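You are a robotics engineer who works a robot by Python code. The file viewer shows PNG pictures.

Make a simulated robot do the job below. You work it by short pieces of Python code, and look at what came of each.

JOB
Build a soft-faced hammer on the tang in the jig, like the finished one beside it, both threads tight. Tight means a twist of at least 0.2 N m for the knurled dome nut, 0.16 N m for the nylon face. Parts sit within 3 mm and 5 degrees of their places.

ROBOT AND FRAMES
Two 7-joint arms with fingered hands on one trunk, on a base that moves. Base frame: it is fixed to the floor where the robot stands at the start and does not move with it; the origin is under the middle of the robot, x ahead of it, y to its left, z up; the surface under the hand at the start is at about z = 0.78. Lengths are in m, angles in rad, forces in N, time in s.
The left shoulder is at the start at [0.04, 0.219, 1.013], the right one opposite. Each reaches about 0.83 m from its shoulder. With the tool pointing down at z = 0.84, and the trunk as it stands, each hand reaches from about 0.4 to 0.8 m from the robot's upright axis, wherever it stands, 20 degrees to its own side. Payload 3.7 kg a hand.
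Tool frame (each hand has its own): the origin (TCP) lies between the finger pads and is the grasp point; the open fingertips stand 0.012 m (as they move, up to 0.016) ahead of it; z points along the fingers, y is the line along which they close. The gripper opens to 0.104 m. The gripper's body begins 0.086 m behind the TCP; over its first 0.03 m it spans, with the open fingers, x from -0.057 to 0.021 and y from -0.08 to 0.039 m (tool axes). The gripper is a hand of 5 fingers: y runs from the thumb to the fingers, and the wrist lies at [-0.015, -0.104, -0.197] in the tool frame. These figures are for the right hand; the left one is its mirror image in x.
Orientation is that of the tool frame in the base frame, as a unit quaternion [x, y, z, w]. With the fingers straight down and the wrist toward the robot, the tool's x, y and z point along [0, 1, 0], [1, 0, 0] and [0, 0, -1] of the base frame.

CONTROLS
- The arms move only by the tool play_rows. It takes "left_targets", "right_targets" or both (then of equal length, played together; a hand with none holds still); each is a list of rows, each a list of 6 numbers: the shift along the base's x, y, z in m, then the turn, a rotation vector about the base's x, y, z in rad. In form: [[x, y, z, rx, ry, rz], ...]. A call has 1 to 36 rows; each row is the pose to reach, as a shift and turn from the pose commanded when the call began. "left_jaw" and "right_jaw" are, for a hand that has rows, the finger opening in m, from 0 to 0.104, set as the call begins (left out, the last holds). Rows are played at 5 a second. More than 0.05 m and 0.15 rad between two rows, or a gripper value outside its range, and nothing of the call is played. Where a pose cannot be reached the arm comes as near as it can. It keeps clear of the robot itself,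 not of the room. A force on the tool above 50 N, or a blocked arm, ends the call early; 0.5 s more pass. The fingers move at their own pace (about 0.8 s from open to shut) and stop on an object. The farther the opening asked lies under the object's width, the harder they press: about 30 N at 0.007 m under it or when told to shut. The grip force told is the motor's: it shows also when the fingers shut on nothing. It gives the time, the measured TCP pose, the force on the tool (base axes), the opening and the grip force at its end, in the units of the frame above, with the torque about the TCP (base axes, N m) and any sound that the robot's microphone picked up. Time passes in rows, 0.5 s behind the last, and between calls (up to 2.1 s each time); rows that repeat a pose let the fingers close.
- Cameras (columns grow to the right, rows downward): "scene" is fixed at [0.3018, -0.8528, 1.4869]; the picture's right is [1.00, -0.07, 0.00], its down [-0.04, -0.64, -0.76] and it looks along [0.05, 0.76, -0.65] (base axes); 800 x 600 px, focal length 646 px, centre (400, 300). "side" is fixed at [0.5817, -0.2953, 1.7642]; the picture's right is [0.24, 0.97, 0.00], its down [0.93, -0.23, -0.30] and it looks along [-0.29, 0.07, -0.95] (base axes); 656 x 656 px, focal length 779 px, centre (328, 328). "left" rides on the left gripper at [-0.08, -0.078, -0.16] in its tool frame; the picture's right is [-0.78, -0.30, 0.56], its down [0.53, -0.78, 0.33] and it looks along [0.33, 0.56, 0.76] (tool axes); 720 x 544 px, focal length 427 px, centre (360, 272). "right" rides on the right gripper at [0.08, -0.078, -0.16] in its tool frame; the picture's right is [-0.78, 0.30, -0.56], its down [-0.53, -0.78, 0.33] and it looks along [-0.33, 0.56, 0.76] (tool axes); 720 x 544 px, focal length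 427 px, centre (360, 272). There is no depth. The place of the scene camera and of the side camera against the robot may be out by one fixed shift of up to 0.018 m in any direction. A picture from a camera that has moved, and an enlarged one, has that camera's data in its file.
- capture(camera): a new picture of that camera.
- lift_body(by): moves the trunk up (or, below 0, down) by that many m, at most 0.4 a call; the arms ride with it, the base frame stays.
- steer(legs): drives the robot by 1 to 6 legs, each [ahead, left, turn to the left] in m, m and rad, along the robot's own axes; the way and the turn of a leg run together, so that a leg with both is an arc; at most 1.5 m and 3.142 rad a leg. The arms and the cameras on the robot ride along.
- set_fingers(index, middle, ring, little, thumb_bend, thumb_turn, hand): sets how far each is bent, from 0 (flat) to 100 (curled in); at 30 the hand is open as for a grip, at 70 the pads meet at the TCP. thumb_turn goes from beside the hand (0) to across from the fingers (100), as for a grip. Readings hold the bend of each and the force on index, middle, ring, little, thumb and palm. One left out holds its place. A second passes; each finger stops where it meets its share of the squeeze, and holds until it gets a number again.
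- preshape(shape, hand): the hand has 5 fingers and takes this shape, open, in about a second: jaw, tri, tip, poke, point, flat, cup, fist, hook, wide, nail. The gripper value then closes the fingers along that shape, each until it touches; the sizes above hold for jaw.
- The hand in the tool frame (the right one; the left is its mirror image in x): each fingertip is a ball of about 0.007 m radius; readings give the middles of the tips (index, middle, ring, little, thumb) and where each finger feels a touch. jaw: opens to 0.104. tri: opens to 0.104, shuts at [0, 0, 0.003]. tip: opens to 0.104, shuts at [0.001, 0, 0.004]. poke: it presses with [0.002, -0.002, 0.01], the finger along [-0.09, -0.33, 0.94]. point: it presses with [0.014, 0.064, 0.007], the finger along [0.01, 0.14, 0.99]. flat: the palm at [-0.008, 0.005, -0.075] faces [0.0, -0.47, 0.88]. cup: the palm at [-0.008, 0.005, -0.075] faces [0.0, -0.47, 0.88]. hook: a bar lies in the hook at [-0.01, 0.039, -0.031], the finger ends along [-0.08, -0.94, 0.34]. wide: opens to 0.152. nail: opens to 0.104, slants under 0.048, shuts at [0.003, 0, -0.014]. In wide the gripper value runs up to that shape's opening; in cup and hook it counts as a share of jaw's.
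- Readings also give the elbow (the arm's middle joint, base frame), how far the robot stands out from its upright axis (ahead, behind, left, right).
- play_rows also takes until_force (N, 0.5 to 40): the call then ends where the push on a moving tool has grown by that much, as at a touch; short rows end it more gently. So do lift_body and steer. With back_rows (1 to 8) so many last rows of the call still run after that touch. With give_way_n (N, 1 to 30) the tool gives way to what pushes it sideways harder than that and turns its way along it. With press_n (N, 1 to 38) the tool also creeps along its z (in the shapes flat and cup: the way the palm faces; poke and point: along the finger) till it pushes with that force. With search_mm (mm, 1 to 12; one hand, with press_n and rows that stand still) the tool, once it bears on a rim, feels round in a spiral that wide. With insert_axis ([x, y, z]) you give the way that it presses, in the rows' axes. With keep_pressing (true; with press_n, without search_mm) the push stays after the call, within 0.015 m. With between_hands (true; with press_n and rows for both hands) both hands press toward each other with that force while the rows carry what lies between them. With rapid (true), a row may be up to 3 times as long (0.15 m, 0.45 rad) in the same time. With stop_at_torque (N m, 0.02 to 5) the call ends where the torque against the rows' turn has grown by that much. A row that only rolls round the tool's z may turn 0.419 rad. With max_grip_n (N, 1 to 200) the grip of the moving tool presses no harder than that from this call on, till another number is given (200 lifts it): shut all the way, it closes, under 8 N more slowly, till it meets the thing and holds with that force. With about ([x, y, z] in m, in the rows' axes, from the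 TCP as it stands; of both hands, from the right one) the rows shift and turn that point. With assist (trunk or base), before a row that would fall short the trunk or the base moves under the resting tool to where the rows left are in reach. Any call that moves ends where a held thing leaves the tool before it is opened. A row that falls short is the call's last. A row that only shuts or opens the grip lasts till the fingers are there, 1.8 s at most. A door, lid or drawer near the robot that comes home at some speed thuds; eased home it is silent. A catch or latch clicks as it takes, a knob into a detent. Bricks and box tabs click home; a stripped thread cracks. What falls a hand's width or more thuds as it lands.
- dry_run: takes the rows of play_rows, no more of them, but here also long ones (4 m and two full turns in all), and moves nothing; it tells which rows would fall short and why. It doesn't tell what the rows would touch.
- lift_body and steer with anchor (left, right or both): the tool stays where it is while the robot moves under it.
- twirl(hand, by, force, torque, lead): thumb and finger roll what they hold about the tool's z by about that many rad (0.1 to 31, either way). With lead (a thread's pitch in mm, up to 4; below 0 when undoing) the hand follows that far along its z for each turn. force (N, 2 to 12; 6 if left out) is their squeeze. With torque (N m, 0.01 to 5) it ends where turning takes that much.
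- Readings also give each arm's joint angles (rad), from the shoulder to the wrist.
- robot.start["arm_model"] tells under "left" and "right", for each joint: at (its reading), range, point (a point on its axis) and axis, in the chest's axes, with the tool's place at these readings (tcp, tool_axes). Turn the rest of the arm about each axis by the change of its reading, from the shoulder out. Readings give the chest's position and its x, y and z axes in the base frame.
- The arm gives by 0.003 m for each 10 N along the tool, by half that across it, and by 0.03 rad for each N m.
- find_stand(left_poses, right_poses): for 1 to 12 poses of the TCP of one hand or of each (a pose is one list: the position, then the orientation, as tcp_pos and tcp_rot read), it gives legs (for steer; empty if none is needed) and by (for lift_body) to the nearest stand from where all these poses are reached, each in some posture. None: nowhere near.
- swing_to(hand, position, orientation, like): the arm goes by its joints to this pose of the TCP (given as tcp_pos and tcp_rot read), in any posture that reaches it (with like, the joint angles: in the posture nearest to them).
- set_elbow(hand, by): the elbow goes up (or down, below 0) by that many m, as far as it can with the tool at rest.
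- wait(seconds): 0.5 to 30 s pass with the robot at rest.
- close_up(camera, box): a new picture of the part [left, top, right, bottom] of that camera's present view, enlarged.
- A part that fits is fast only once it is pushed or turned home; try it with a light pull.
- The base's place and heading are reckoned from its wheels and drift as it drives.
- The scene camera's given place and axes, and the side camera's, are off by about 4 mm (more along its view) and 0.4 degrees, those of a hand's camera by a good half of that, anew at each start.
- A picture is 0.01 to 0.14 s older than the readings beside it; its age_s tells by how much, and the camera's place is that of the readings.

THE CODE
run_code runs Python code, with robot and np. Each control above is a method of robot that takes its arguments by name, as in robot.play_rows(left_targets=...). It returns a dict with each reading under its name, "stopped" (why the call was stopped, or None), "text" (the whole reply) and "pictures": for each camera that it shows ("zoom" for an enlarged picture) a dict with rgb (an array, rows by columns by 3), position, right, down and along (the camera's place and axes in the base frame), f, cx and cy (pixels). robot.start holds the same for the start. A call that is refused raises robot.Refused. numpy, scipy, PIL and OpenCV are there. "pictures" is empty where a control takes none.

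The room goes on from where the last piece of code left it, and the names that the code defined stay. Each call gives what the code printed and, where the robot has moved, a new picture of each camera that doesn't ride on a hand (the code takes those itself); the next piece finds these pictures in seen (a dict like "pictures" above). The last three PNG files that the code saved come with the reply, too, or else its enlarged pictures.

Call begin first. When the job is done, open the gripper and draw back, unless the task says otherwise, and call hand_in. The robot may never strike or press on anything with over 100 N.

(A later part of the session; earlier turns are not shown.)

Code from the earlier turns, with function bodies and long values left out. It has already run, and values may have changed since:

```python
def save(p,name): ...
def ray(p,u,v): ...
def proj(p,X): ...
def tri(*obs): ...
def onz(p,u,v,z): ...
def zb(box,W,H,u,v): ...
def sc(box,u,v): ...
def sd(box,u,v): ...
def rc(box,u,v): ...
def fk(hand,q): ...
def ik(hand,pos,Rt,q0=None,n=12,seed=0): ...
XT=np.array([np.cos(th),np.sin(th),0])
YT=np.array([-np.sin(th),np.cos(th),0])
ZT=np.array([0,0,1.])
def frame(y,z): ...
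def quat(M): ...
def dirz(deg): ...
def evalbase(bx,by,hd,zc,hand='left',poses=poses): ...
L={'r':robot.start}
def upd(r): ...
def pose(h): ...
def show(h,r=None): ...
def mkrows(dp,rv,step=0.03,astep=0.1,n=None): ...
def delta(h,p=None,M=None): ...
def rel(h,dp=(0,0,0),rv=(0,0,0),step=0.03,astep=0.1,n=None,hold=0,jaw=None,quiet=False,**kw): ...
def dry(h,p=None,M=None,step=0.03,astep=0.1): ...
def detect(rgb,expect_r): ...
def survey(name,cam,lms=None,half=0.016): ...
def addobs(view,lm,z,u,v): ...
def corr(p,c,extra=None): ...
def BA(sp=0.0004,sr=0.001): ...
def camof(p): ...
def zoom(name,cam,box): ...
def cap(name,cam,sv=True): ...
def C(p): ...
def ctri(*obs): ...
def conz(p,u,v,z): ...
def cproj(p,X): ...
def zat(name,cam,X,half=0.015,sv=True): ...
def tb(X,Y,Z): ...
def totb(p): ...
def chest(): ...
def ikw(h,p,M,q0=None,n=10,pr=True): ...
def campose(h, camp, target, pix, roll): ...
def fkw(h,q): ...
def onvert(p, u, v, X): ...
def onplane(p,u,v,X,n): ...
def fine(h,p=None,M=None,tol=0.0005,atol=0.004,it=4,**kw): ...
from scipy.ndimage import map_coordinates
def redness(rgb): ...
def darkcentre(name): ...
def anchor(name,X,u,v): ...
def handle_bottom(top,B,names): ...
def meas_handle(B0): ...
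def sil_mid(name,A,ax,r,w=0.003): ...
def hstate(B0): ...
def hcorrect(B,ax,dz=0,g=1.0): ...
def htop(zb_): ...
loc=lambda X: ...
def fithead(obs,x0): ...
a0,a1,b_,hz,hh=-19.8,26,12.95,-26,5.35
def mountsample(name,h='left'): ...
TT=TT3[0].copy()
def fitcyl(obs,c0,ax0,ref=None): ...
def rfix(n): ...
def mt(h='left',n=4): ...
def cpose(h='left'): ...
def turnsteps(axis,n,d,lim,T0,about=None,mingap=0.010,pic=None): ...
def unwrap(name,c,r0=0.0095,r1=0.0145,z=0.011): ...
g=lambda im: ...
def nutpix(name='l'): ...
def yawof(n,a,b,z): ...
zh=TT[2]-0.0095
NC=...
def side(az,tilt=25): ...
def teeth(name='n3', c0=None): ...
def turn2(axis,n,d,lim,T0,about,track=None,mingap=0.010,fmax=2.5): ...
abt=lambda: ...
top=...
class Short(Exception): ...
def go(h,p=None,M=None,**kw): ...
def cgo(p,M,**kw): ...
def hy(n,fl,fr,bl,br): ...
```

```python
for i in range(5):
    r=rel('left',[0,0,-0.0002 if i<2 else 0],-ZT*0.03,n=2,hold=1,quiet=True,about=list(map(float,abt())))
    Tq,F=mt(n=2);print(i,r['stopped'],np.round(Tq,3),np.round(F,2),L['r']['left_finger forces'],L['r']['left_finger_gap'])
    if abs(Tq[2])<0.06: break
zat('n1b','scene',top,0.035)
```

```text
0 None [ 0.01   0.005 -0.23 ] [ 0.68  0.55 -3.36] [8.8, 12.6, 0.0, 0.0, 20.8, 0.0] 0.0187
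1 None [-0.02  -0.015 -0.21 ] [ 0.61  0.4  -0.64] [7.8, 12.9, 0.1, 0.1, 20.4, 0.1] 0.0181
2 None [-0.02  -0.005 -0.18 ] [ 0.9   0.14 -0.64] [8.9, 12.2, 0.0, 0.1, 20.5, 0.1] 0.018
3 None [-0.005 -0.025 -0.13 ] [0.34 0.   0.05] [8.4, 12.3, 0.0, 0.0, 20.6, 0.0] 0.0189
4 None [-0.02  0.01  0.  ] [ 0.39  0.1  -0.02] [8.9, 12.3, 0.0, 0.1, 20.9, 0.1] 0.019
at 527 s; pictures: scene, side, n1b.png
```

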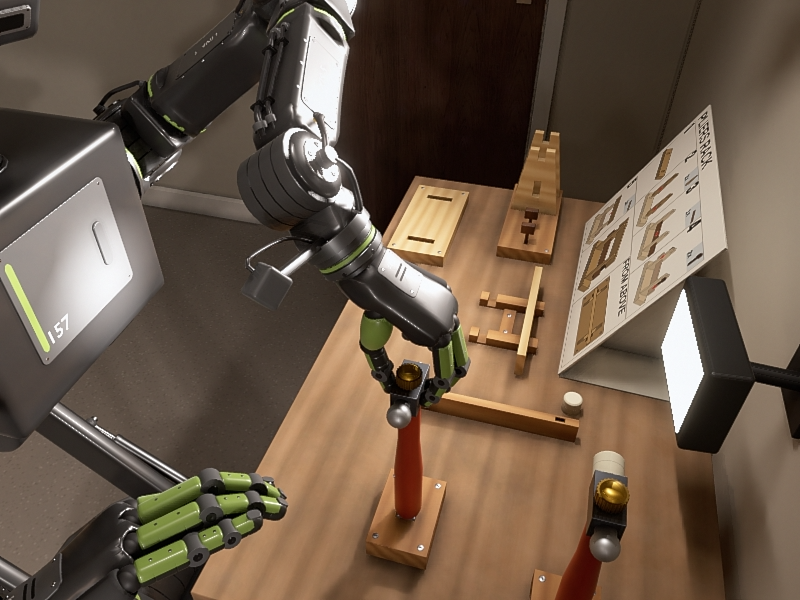

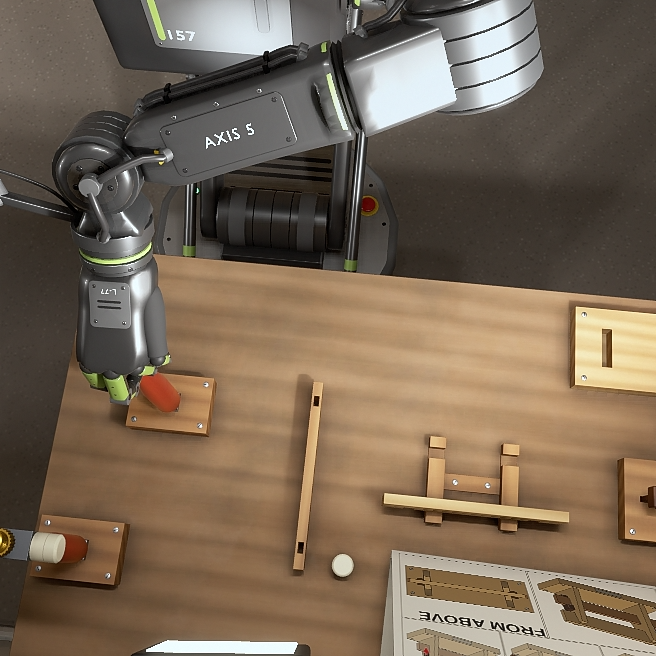

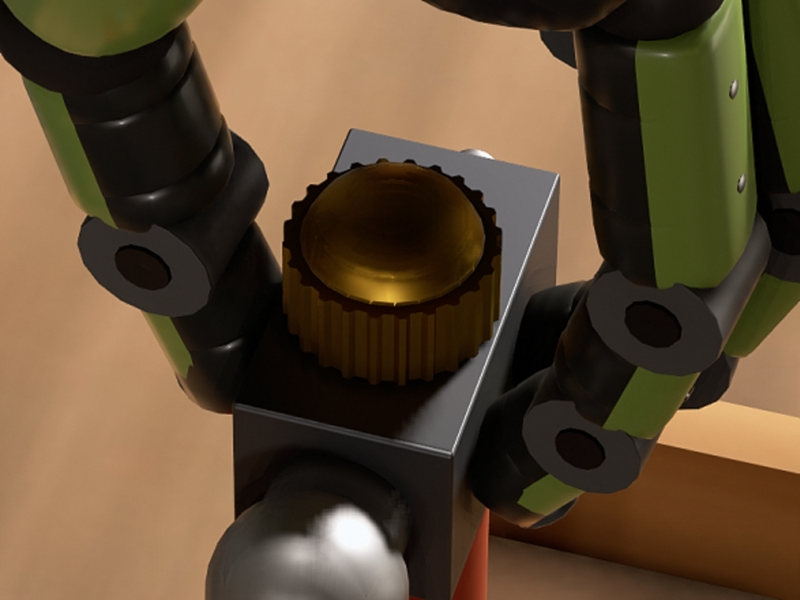

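```python
rel('left',hold=5,n=1,jaw=0.0,max_grip_n=6)
rel('left',hold=5,n=1,jaw=0.05)
rel('left',[0,0,0.07],step=0.01)
zat('n1b','scene',top,0.035);zat('n2b','side',top,0.04)
zat('base','scene',np.array([TT[0],TT[1],0.811])-YT*0.006,0.016)
```

```text
left t 528.6 stop: None | pos [ 0.3422 -0.4347  1.0182] rot [0.809, 0.587, 0.002, -0.002] F [1.0, 0.0, -0.1] Tq [-0.02, -0.05, 0.01] gap 0.0217 grip 6.5 ff [1.6, 4.6, 0.0, 0.1, 5.8, 0.0] q [2.255, 0.148, -1.937, 1.663, 1.576, -1.223, 1.525] elb [0.2521, -0.0995, 1.277]
left t 531.6 stop: None | pos [ 0.3426 -0.435   1.0175] rot [0.81, 0.587, 0.002, -0.002] F [0.6, 0.1, 0.6] Tq [0.02, 0.03, -0.01] gap 0.049 grip 0.0 ff [0.0, 0.0, 0.0, 0.0, 0.0, 0.0] q [2.253, 0.147, -1.939, 1.66, 1.574, -1.222, 1.525] elb [0.2523, -0.097, 1.2772]
left t 533.5 stop: None | pos [ 0.3418 -0.4347  1.0887] rot [0.81, 0.587, 0.002, -0.002] F [-0.1, 0.0, 0.3] Tq [0.01, 0.0, -0.02] gap 0.049 grip 0.1 ff [0.1, 0.0, 0.0, 0.0, 0.0, 0.1] q [2.332, 0.15, -1.855, 1.534, 1.695, -1.325, 1.37] elb [0.2359, -0.0935, 1.2988]
at 534 s; pictures: scene, side, n1b.png, n2b.png, base.png
```

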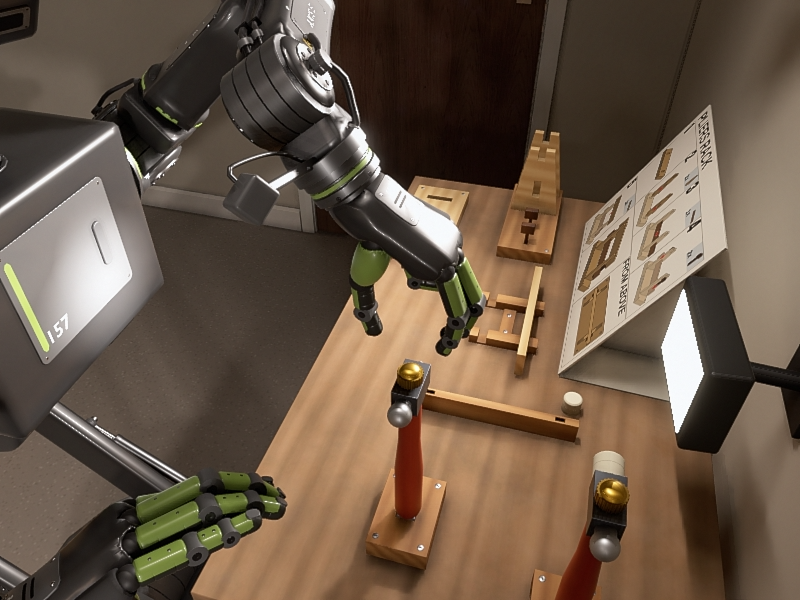

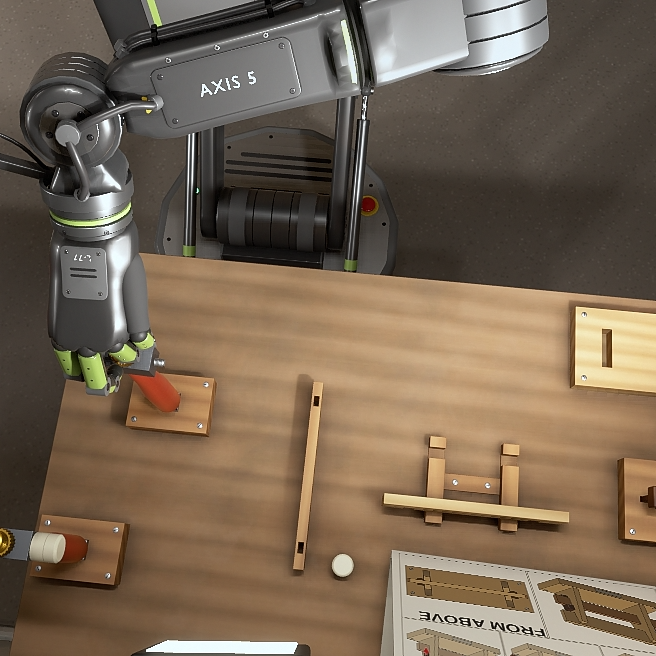

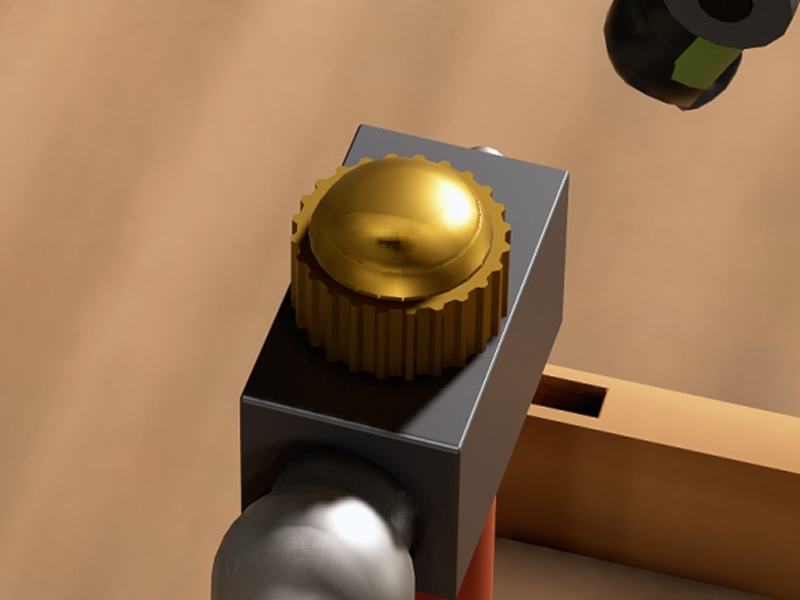

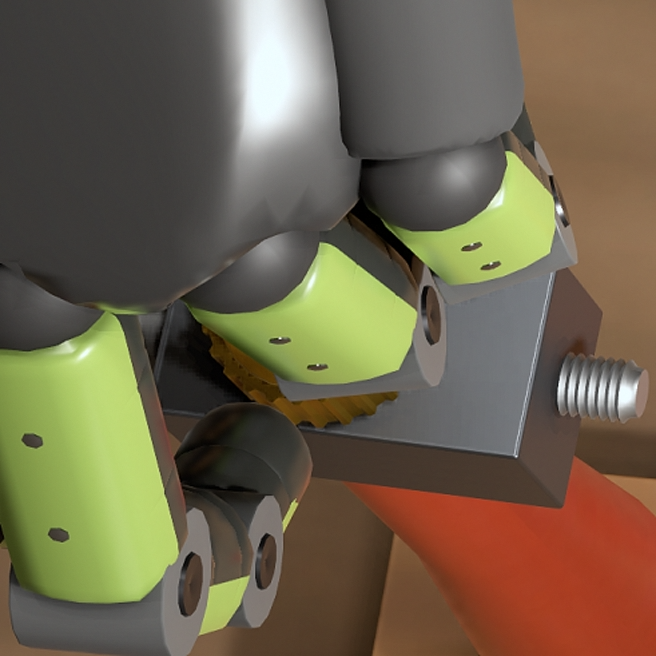

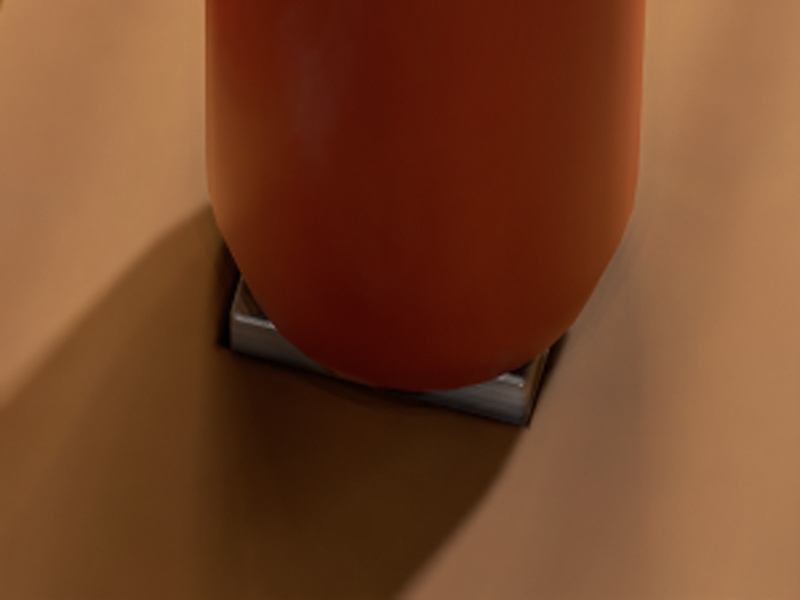

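```python
hy('n1b',(241,396),(459,448),(361,124),(568,171));print(yawof('base',(232,315),(526,378),0.8115))
qs=np.array([1.705,0.763,-1.66,2.047,0.77,-0.49,2.267])
for az in (-15,0,15,28):
    M=side(az);p=NC+[0,0,0.007]-M@[0,-0.0005,0.0037];print('az',az);ikw('left',p,M,q0=qs,n=4)
print(totb(NC-TT)*1000, zh-TT[2])
dry('left',NC+tb(0,0.07,0.07),None)
```

```text
head yaw [-1.21 -1.37 -1.55 -1.49] weighted -1.46 centre-TT [-0.2  3.2 -9.5]
(np.float64(2.883757298599247), np.float64(0.021560367027107397))
az -15
[ 1.51  0.74 -1.41  1.84  1.66 -0.47  1.19] m0.67 elb(tb) [0.27 0.17 1.07] wr [ 0.42 -0.08  1.11]
az 0
[ 1.72  0.76 -1.67  2.04  0.8  -0.49  2.25] m0.47 elb(tb) [0.26 0.17 1.12] wr [ 0.37 -0.1   1.11]
az 15
[ 1.71  0.69 -1.63  2.18  0.51 -0.9   2.63] m0.33 elb(tb) [0.27 0.15 1.12] wr [ 0.32 -0.14  1.11]
az 28
[ 1.76  0.56 -1.67  2.24  0.46 -1.25  2.86] m0.14 elb(tb) [0.29 0.12 1.13] wr [ 0.29 -0.17  1.11]
[-0.5897  0.4489 -9.5062] -0.009500000000000064
every row is in reach
left fingertips at the last pose, as now bent (base frame): [[0.394, -0.388, 1.094], [0.399, -0.371, 1.094], [0.367, -0.344, 1.153], [0.37, -0.333, 1.16], [0.335, -0.359, 1.095]]
at 534 s; pictures: scene, side
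```

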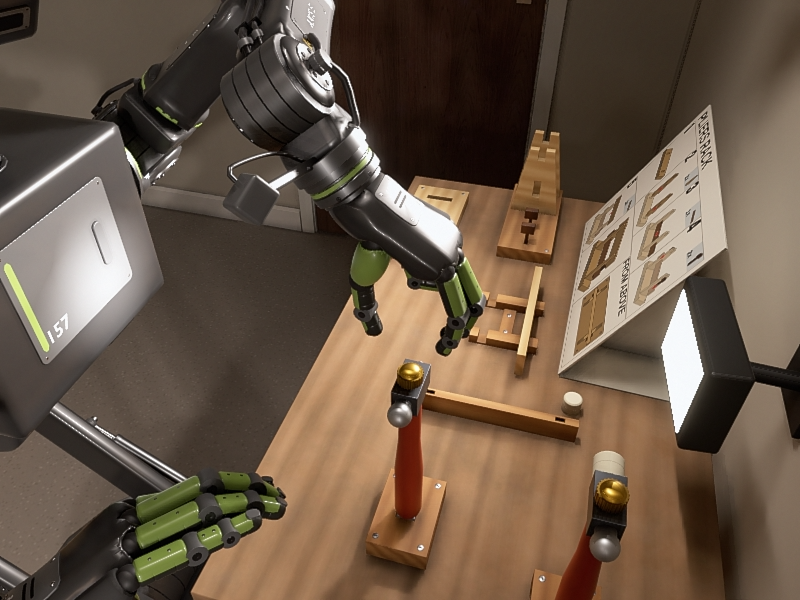

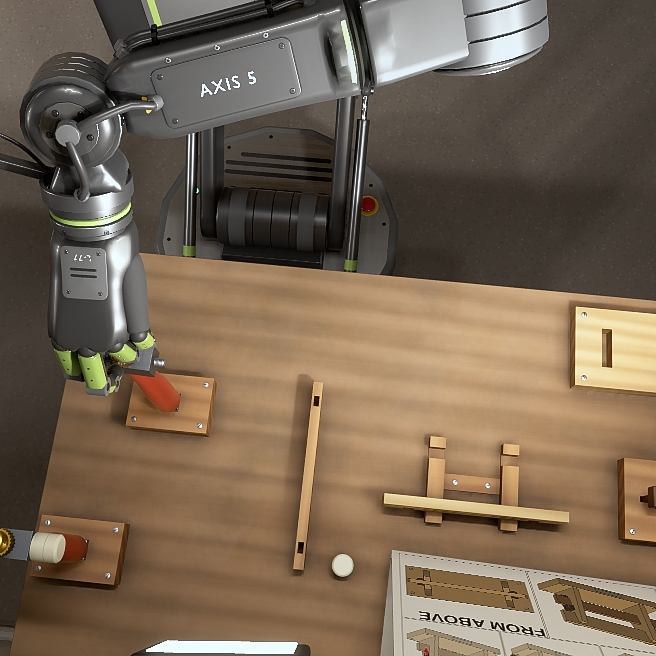

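```python
go('left',NC+tb(0,0.07,0.07),None)
upd(robot.preshape(shape='tip',hand='left'))
rel('left',hold=3,n=1,jaw=0.04,quiet=True)
dry('left',NC+tb(0,0.07,0.06),side(0))
go('left',NC+tb(0,0.07,0.06),side(0))
print(teeth())
zat('n2b','side',top,0.04)
```

```text
left t 534.7 stop: None | pos [ 0.3646 -0.3682  1.0977] rot [0.81, 0.587, 0.001, -0.001] F [0.3, 0.0, -0.2] Tq [-0.02, 0.0, 0.0] gap 0.049 grip 0.1 ff [0.0, 0.1, 0.0, 0.0, 0.1, 0.0] q [2.365, 0.353, -1.876, 1.674, 1.682, -1.321, 1.304] elb [0.2389, -0.0293, 1.2966]
every row is in reach
left fingertips at the last pose, as now bent (base frame): [[0.391, -0.383, 1.087], [0.379, -0.325, 1.1], [0.381, -0.312, 1.089], [0.383, -0.302, 1.081], [0.34, -0.364, 1.087]]
left t 540.7 stop: None | pos [ 0.3667 -0.3699  1.0887] rot [0.69, 0.483, -0.441, 0.31] F [1.0, 0.1, 0.3] Tq [0.01, 0.02, 0.0] gap 0.0422 grip 0.1 ff [0.1, 0.0, 0.1, 0.0, 0.0, 0.1] q [1.934, 0.946, -1.758, 2.042, 1.316, -0.391, 1.826] elb [0.2667, 0.1272, 1.1507]
(np.float64(0.2), np.float64(0.0), 5.57, np.float64(0.29))
at 541 s; pictures: scene, side, n2b.png
```

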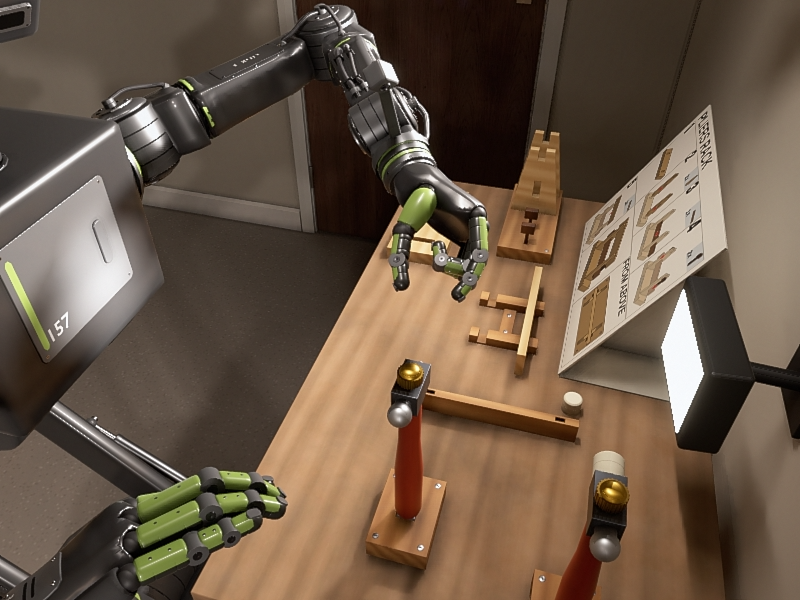

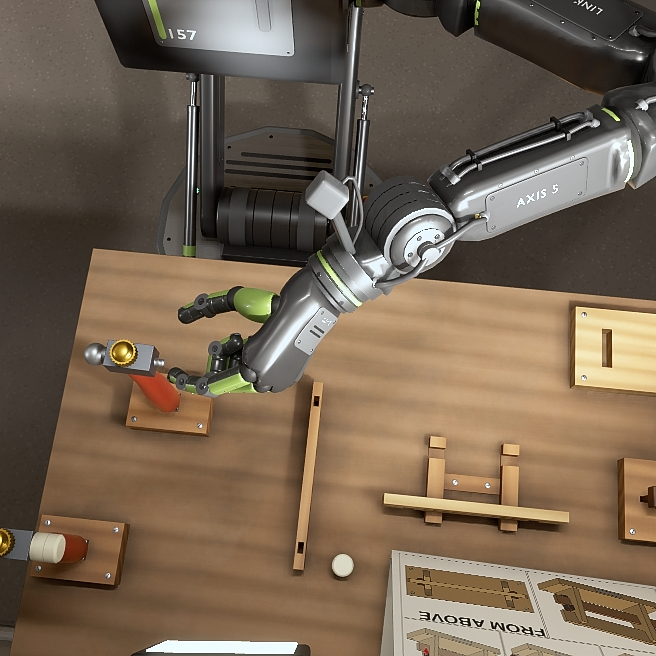

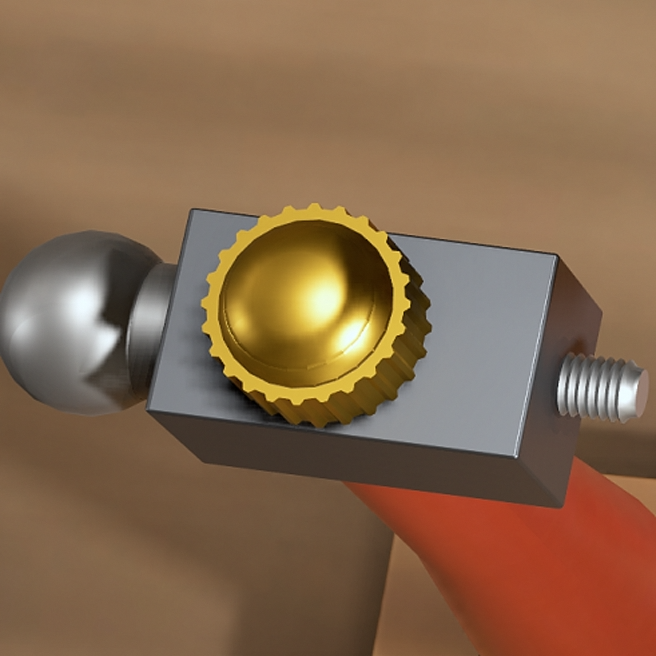

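```python
from scipy.ndimage import gaussian_filter
from scipy.optimize import minimize
hy('n2b',(191,209),(147,410),(557,254),(516,458));print(a0,a1,b_,hz,hh)
def hyaw(cam='side',name='hy',sv=False,c0=None):
    c0=np.array([NC[0],NC[1],zh]) if c0 is None else c0
    z=zat(name,cam,c0,0.04,sv=sv);im=gaussian_filter(np.asarray(z['rgb']).astype(float),(1.2,1.2,0));p=C(name)
    gx=np.gradient(im,axis=1);gy=np.gradient(im,axis=0);g=np.sqrt((gx**2+gy**2).sum(2));g=np.minimum(g,np.percentile(g,97))
    s=np.linspace(0,1,60);W=b_;pts=np.r_[np.c_[np.full(60,W),a0+s*(a1-a0)],np.c_[np.full(60,-W),a0+s*(a1-a0)],np.c_[(2*s[::2]-1)*W,np.full(30,a0)],np.c_[(2*s[::2]-1)*W,np.full(30,a1)]]/1000
    def sc(x,G):
        a=np.radians(x[2]);ex=np.cos(a)*XT+np.sin(a)*YT;ey=-np.sin(a)*XT+np.cos(a)*YT
        X=c0+tb(x[0],x[1],0)/1000+pts[:,:1]*ex+pts[:,1:]*ey-p['position'];zz=X@p['along']
        return -map_coordinates(G,[p['cy']+p['f']*(X@p['down'])/zz-.5,p['cx']+p['f']*(X@p['right'])/zz-.5],order=1).mean()
    G=gaussian_filter(g,3);cand=sorted([(sc((dx,dy,a),G),dx,dy,a) for dx in np.arange(-4,4.1,0.7) for dy in np.arange(-4,4.1,0.7) for a in np.arange(-10,12.1,1.5)])
    best=min([minimize(sc,minimize(sc,c[1:],args=(G,),method='Nelder-Mead').x,args=(g,),method='Nelder-Mead') for c in cand[:3]],key=lambda r:r.fun)
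    return np.round(best.x,2).tolist(),round(float(-best.fun),1)
print(hyaw('side'),hyaw('scene'))
```

```text
head yaw [-1.15 -1.19 -1.25 -1.58] weighted -1.35 centre-TT [-0.1  3.3 -9.5]
-19.8 26 12.95 -26 5.35
([0.23, -0.29, -1.45], 17.7) ([0.27, -0.68, -1.44], 15.5)
at 541 s; pictures: 1139_zoom.png, 1141_zoom.png
```

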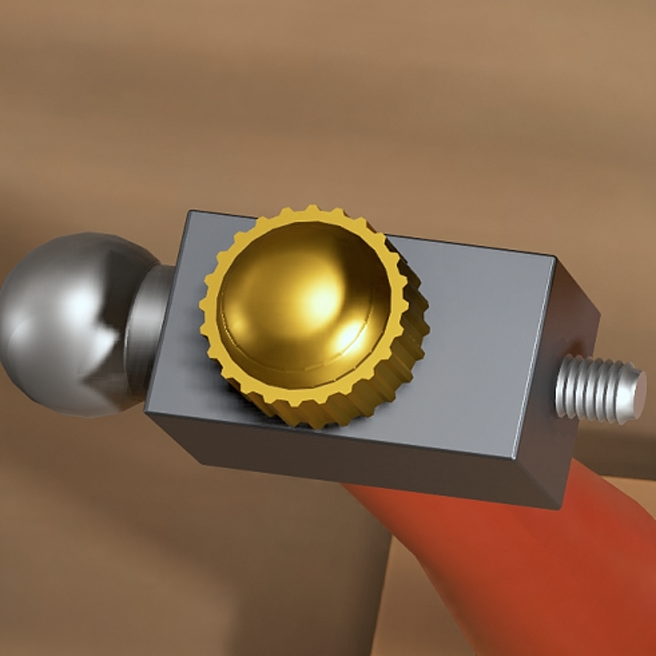

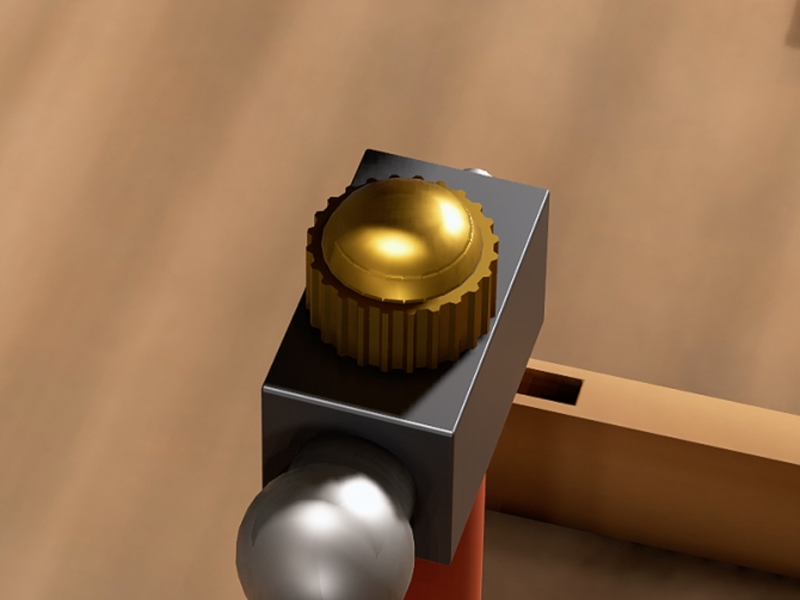

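```python
def nutp(M,dz=0.007): return NC+[0,0,dz]-M@[0,-0.0005,0.0037]
M=side(-12)
go('left',nutp(M)-M[:,2]*0.03+[0,0,0.004],M,step=0.015)
cgo(nutp(M)+[0,0,0.002],M,step=0.006,until_force=3)
print(L['r']['left_fingertips'])
zat('n1b','scene',top,0.04);zat('n2b','side',top,0.04);zat('n3b','right',top,0.04)
```

```text
left t 541.8 stop: None | pos [ 0.3593 -0.4104  1.0523] rot [0.736, 0.41, -0.472, 0.259] F [0.1, -0.4, 1.6] Tq [0.01, 0.04, 0.0] gap 0.0422 grip 0.0 ff [0.1, 0.1, 0.0, 0.0, 0.1, 0.0] q [1.763, 0.815, -1.688, 1.869, 1.852, -0.333, 1.143] elb [0.292, 0.087, 1.1274]
left t 543.5 stop: None | pos [ 0.3433 -0.4336  1.0381] rot [0.739, 0.409, -0.468, 0.26] F [-0.2, -0.4, -0.1] Tq [0.0, -0.04, 0.03] gap 0.0422 grip 0.2 ff [0.0, 0.0, 0.0, 0.1, 0.0, 0.0] q [1.855, 0.742, -1.836, 1.89, 1.677, -0.215, 1.368] elb [0.2977, 0.0694, 1.1461]
  cerr [ 0.7  0.9 -1.2] [-0.0049  0.0014  0.    ]
[[0.0002, 0.0281, 0.0043], [0.009, -0.0042, -0.0483], [0.0254, -0.0069, -0.0562], [0.0363, -0.008, -0.0606], [-0.0001, -0.028, 0.003]]
at 543 s; pictures: scene, side, n1b.png, n2b.png, n3b.png
```

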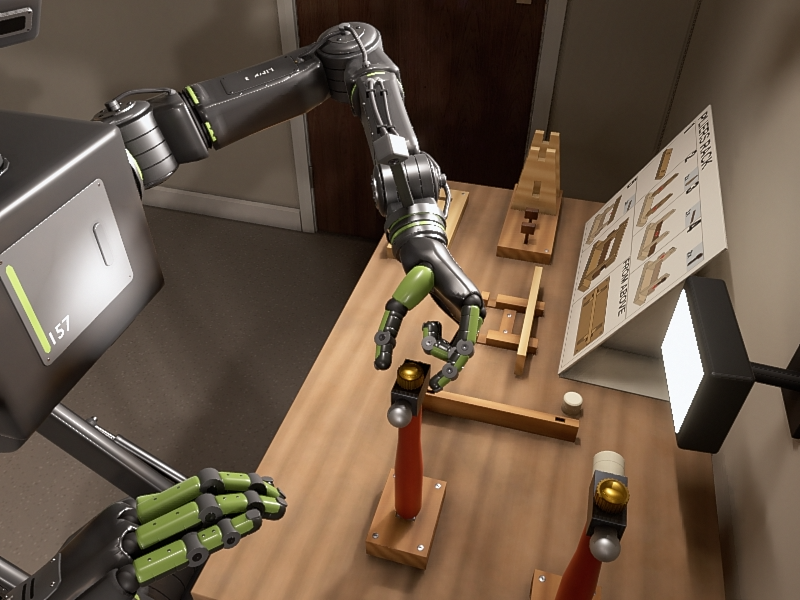

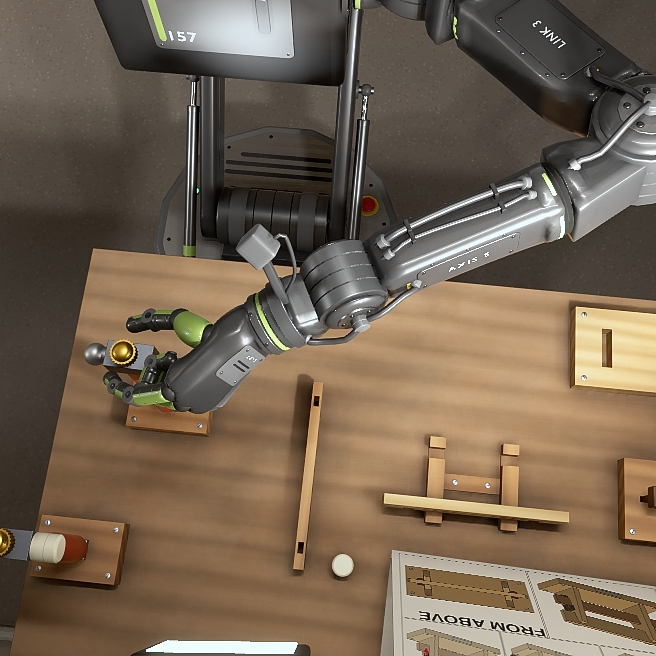

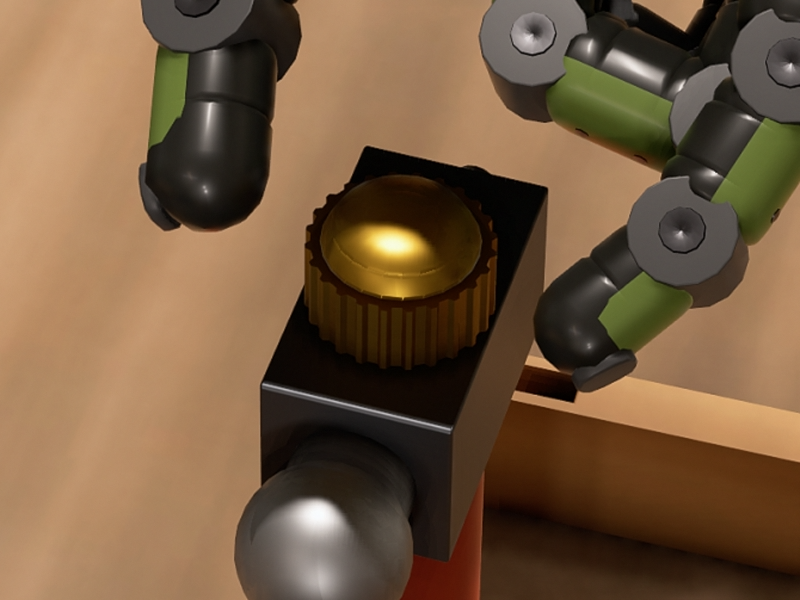

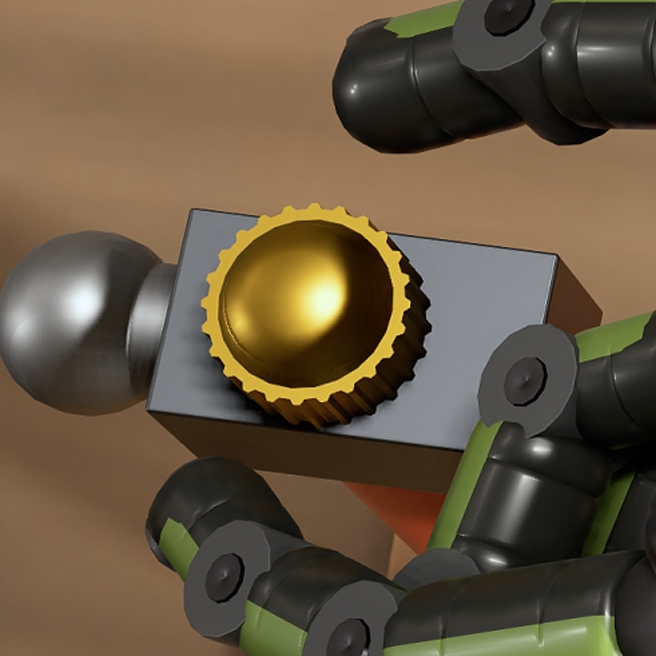

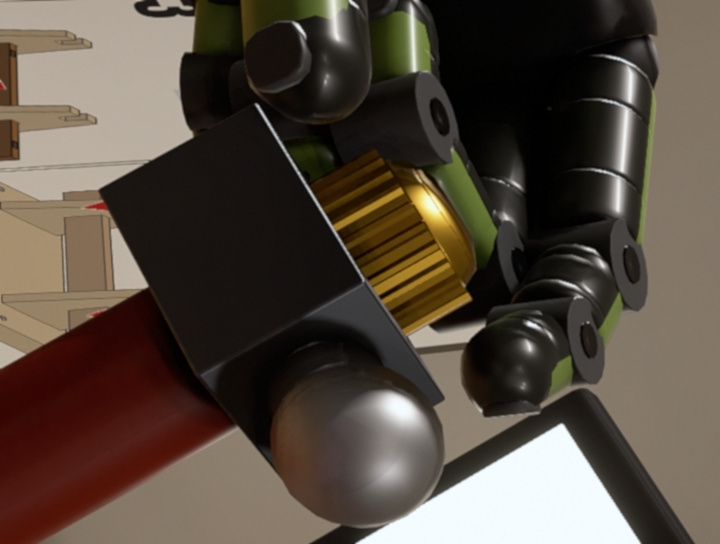

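```python
th=ctri(('n1b',209,172),('n2b',394,92));ix=ctri(('n1b',587,317),('n2b',207,516))
th=th[0] if isinstance(th,tuple) else th;ix=ix[0] if isinstance(ix,tuple) else ix
print(np.round(totb(th-NC)*1000,1),np.round(totb(ix-NC)*1000,1),np.round(totb((th+ix)/2-NC)*1000,1))
r=robot.dry_run(left_targets=mkrows([0,0,0],ZT*0.62,0.03,0.06));print(r['text'])
```

```text
[-27.4   5.4  10.1] [27.  -6.8 11.4] [-0.2 -0.7 10.7]
every row is in reach
left fingertips at the last pose, as now bent (base frame): [[0.372, -0.434, 1.037], [0.337, -0.385, 1.051], [0.333, -0.372, 1.04], [0.332, -0.362, 1.032], [0.316, -0.437, 1.037]]
at 543 s; pictures: scene, side
```

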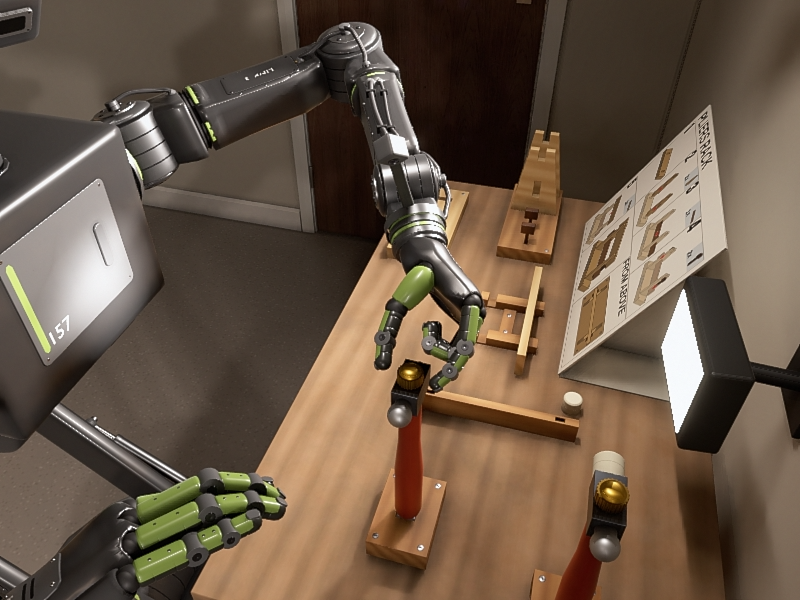

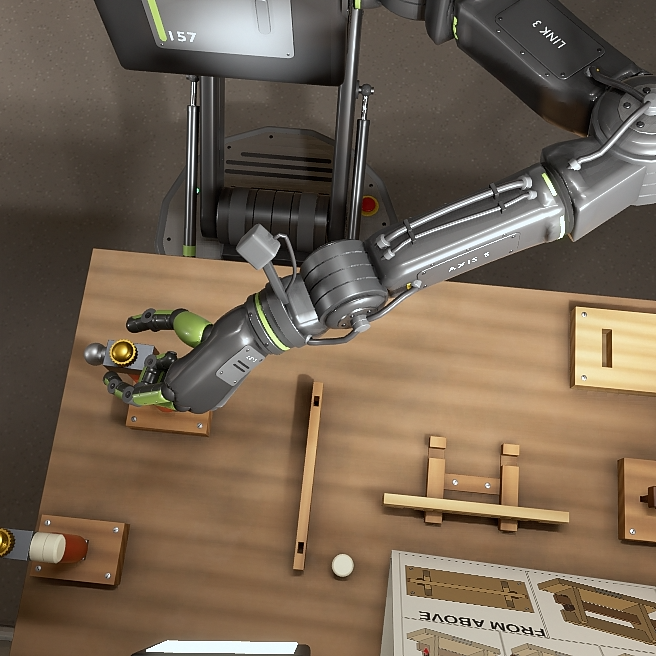

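```python
rel('left',tb(0.3,0.5,-3.7)/1000,n=3,hold=1,until_force=2)
T0,F0=mt(n=8);print(T0,F0)
for g in (6,14,22):
    r=rel('left',hold=10,n=1,jaw=0.0,max_grip_n=g,quiet=True);Tq,F=mt(n=2)
    print(g,r['stopped'],np.round(Tq-T0,3),np.round(F,1),L['r']['left_finger_gap'],L['r']['left_finger forces'],np.round(np.array(L['r']['left_fingertips'])[[0,4]]*1000,1).tolist(),teeth())
    if np.linalg.norm(F)>2.5: break
zat('n1b','scene',top,0.04);zat('n2b','side',top,0.04);zat('n3b','right',top,0.04)
```

```text
left t 544.7 stop: None | pos [ 0.3447 -0.4327  1.0349] rot [0.738, 0.41, -0.468, 0.26] F [0.2, 0.6, -0.4] Tq [0.02, 0.02, 0.01] gap 0.0422 grip 0.0 ff [0.1, 0.1, 0.1, 0.0, 0.0, 0.0] q [1.847, 0.742, -1.84, 1.888, 1.67, -0.209, 1.368] elb [0.297, 0.0672, 1.1447]
[-0.      0.0025  0.    ] [ 0.0875 -0.0887  0.165 ]
6 None [ 0.01  -0.038  0.02 ] [-0.3  0.1 -0.2] 0.0224 [5.1, 0.1, 0.0, 0.1, 5.4, 0.1] [[-0.9, 18.0, 3.9], [0.6, -16.6, 2.3]] (np.float64(1.8), np.float64(0.0), 5.45, np.float64(0.264))
14 None [ 0.01  -0.002 -0.   ] [-0.2  0.2 -0. ] 0.0213 [13.3, 0.1, 0.0, 0.1, 13.4, 0.0] [[0.1, 17.1, 3.7], [0.0, -15.3, 3.2]] (np.float64(1.6), np.float64(0.0), 5.45, np.float64(0.253))
22 None [-0.005 -0.038 -0.035] [ 0.   0.  -0.1] 0.0181 [21.0, 0.1, 0.0, 0.0, 21.1, 0.1] [[0.1, 17.1, 3.7], [0.2, -16.3, 3.2]] (np.float64(1.8), np.float64(0.0), 5.6, np.float64(0.237))
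at 560 s; pictures: scene, side, n1b.png, n2b.png, n3b.png
```

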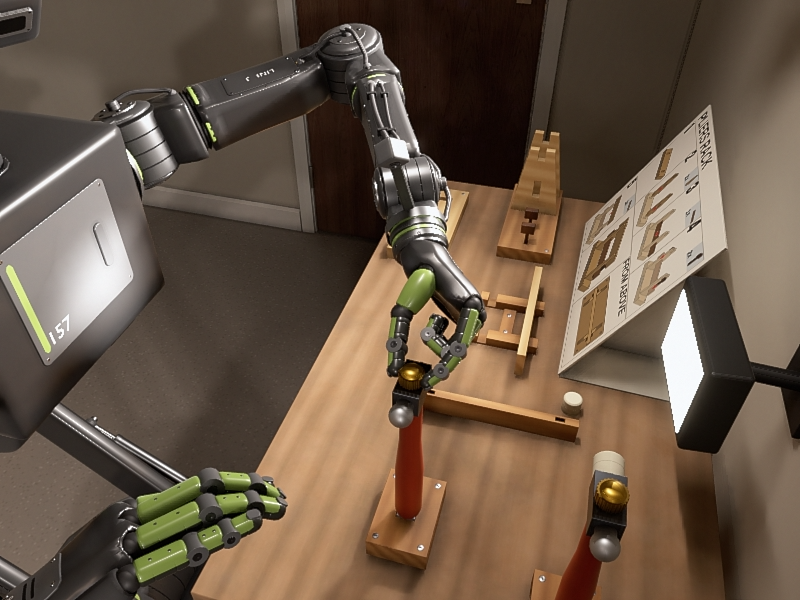

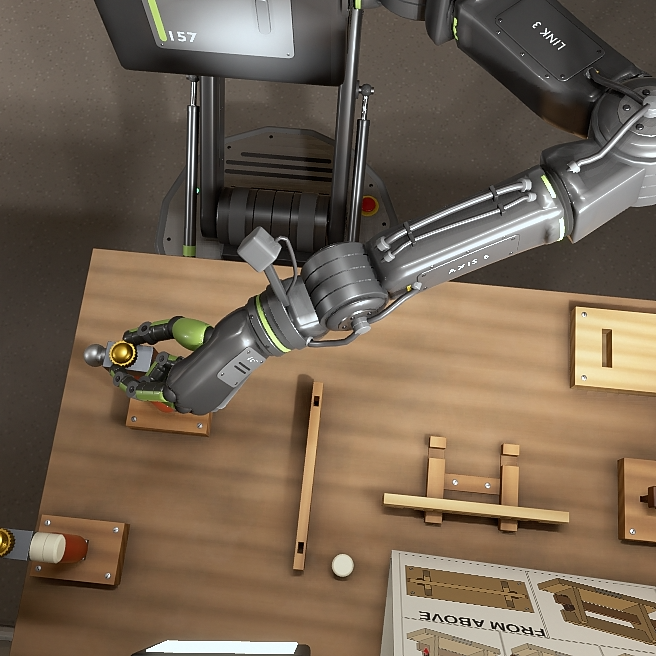

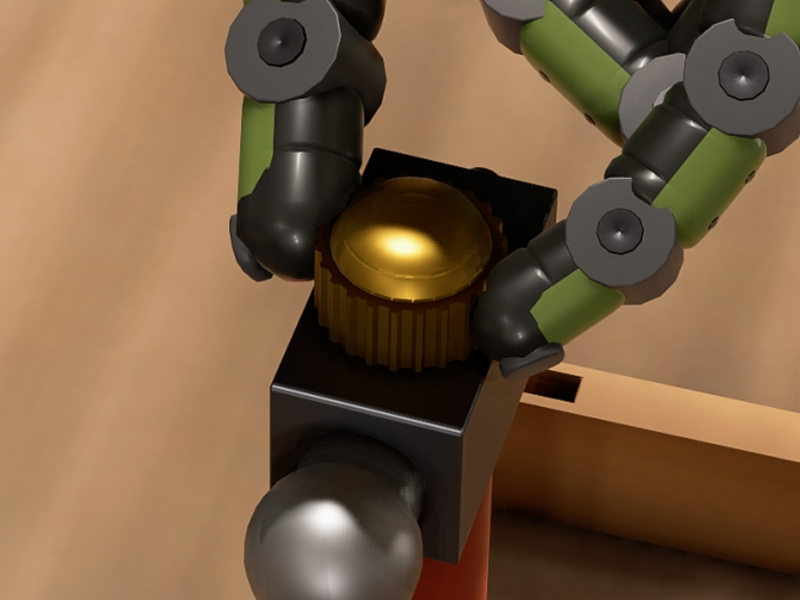

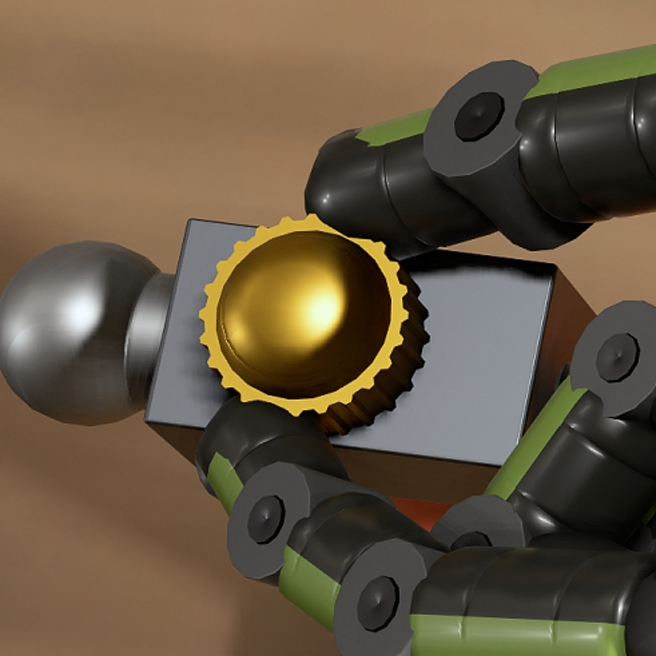

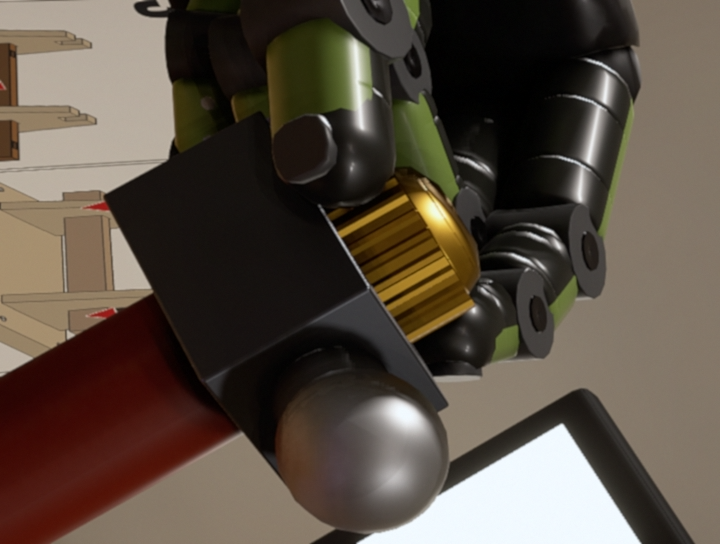

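```python
trk=lambda:([float(x) for x in teeth()[:3]],hyaw('side')[0][2],hyaw('scene')[0][2],L['r']['left_joint angles'][4:])
turn2(ZT,5,0.06,0.32,T0,abt,trk)
zat('n1b','scene',top,0.04);zat('n2b','side',top,0.04)
```

```text
0 None twist 0.076 F [-0.3  0.2  0.8] 21.9 0.0181 [21.3, 0.1, 0.1, 0.1, 21.7, 0.0] tips [[0.1, 17.1, 3.7], [-0.5, -15.3, 3.0]] ([1.2, -0.2, 6.81], -0.4, -0.57, [1.269, -0.243, 1.773])
1 None twist 0.140 F [-0.2 -0.4  2.5] 22.0 0.0181 [22.3, 0.1, 0.1, 0.0, 22.2, 0.0] tips [[0.1, 17.1, 3.7], [1.1, -14.1, 2.9]] ([0.4, 0.4, 7.47], 0.04, 0.05, [1.025, -0.372, 1.983])
at 564 s; pictures: scene, side, n1b.png, n2b.png
```

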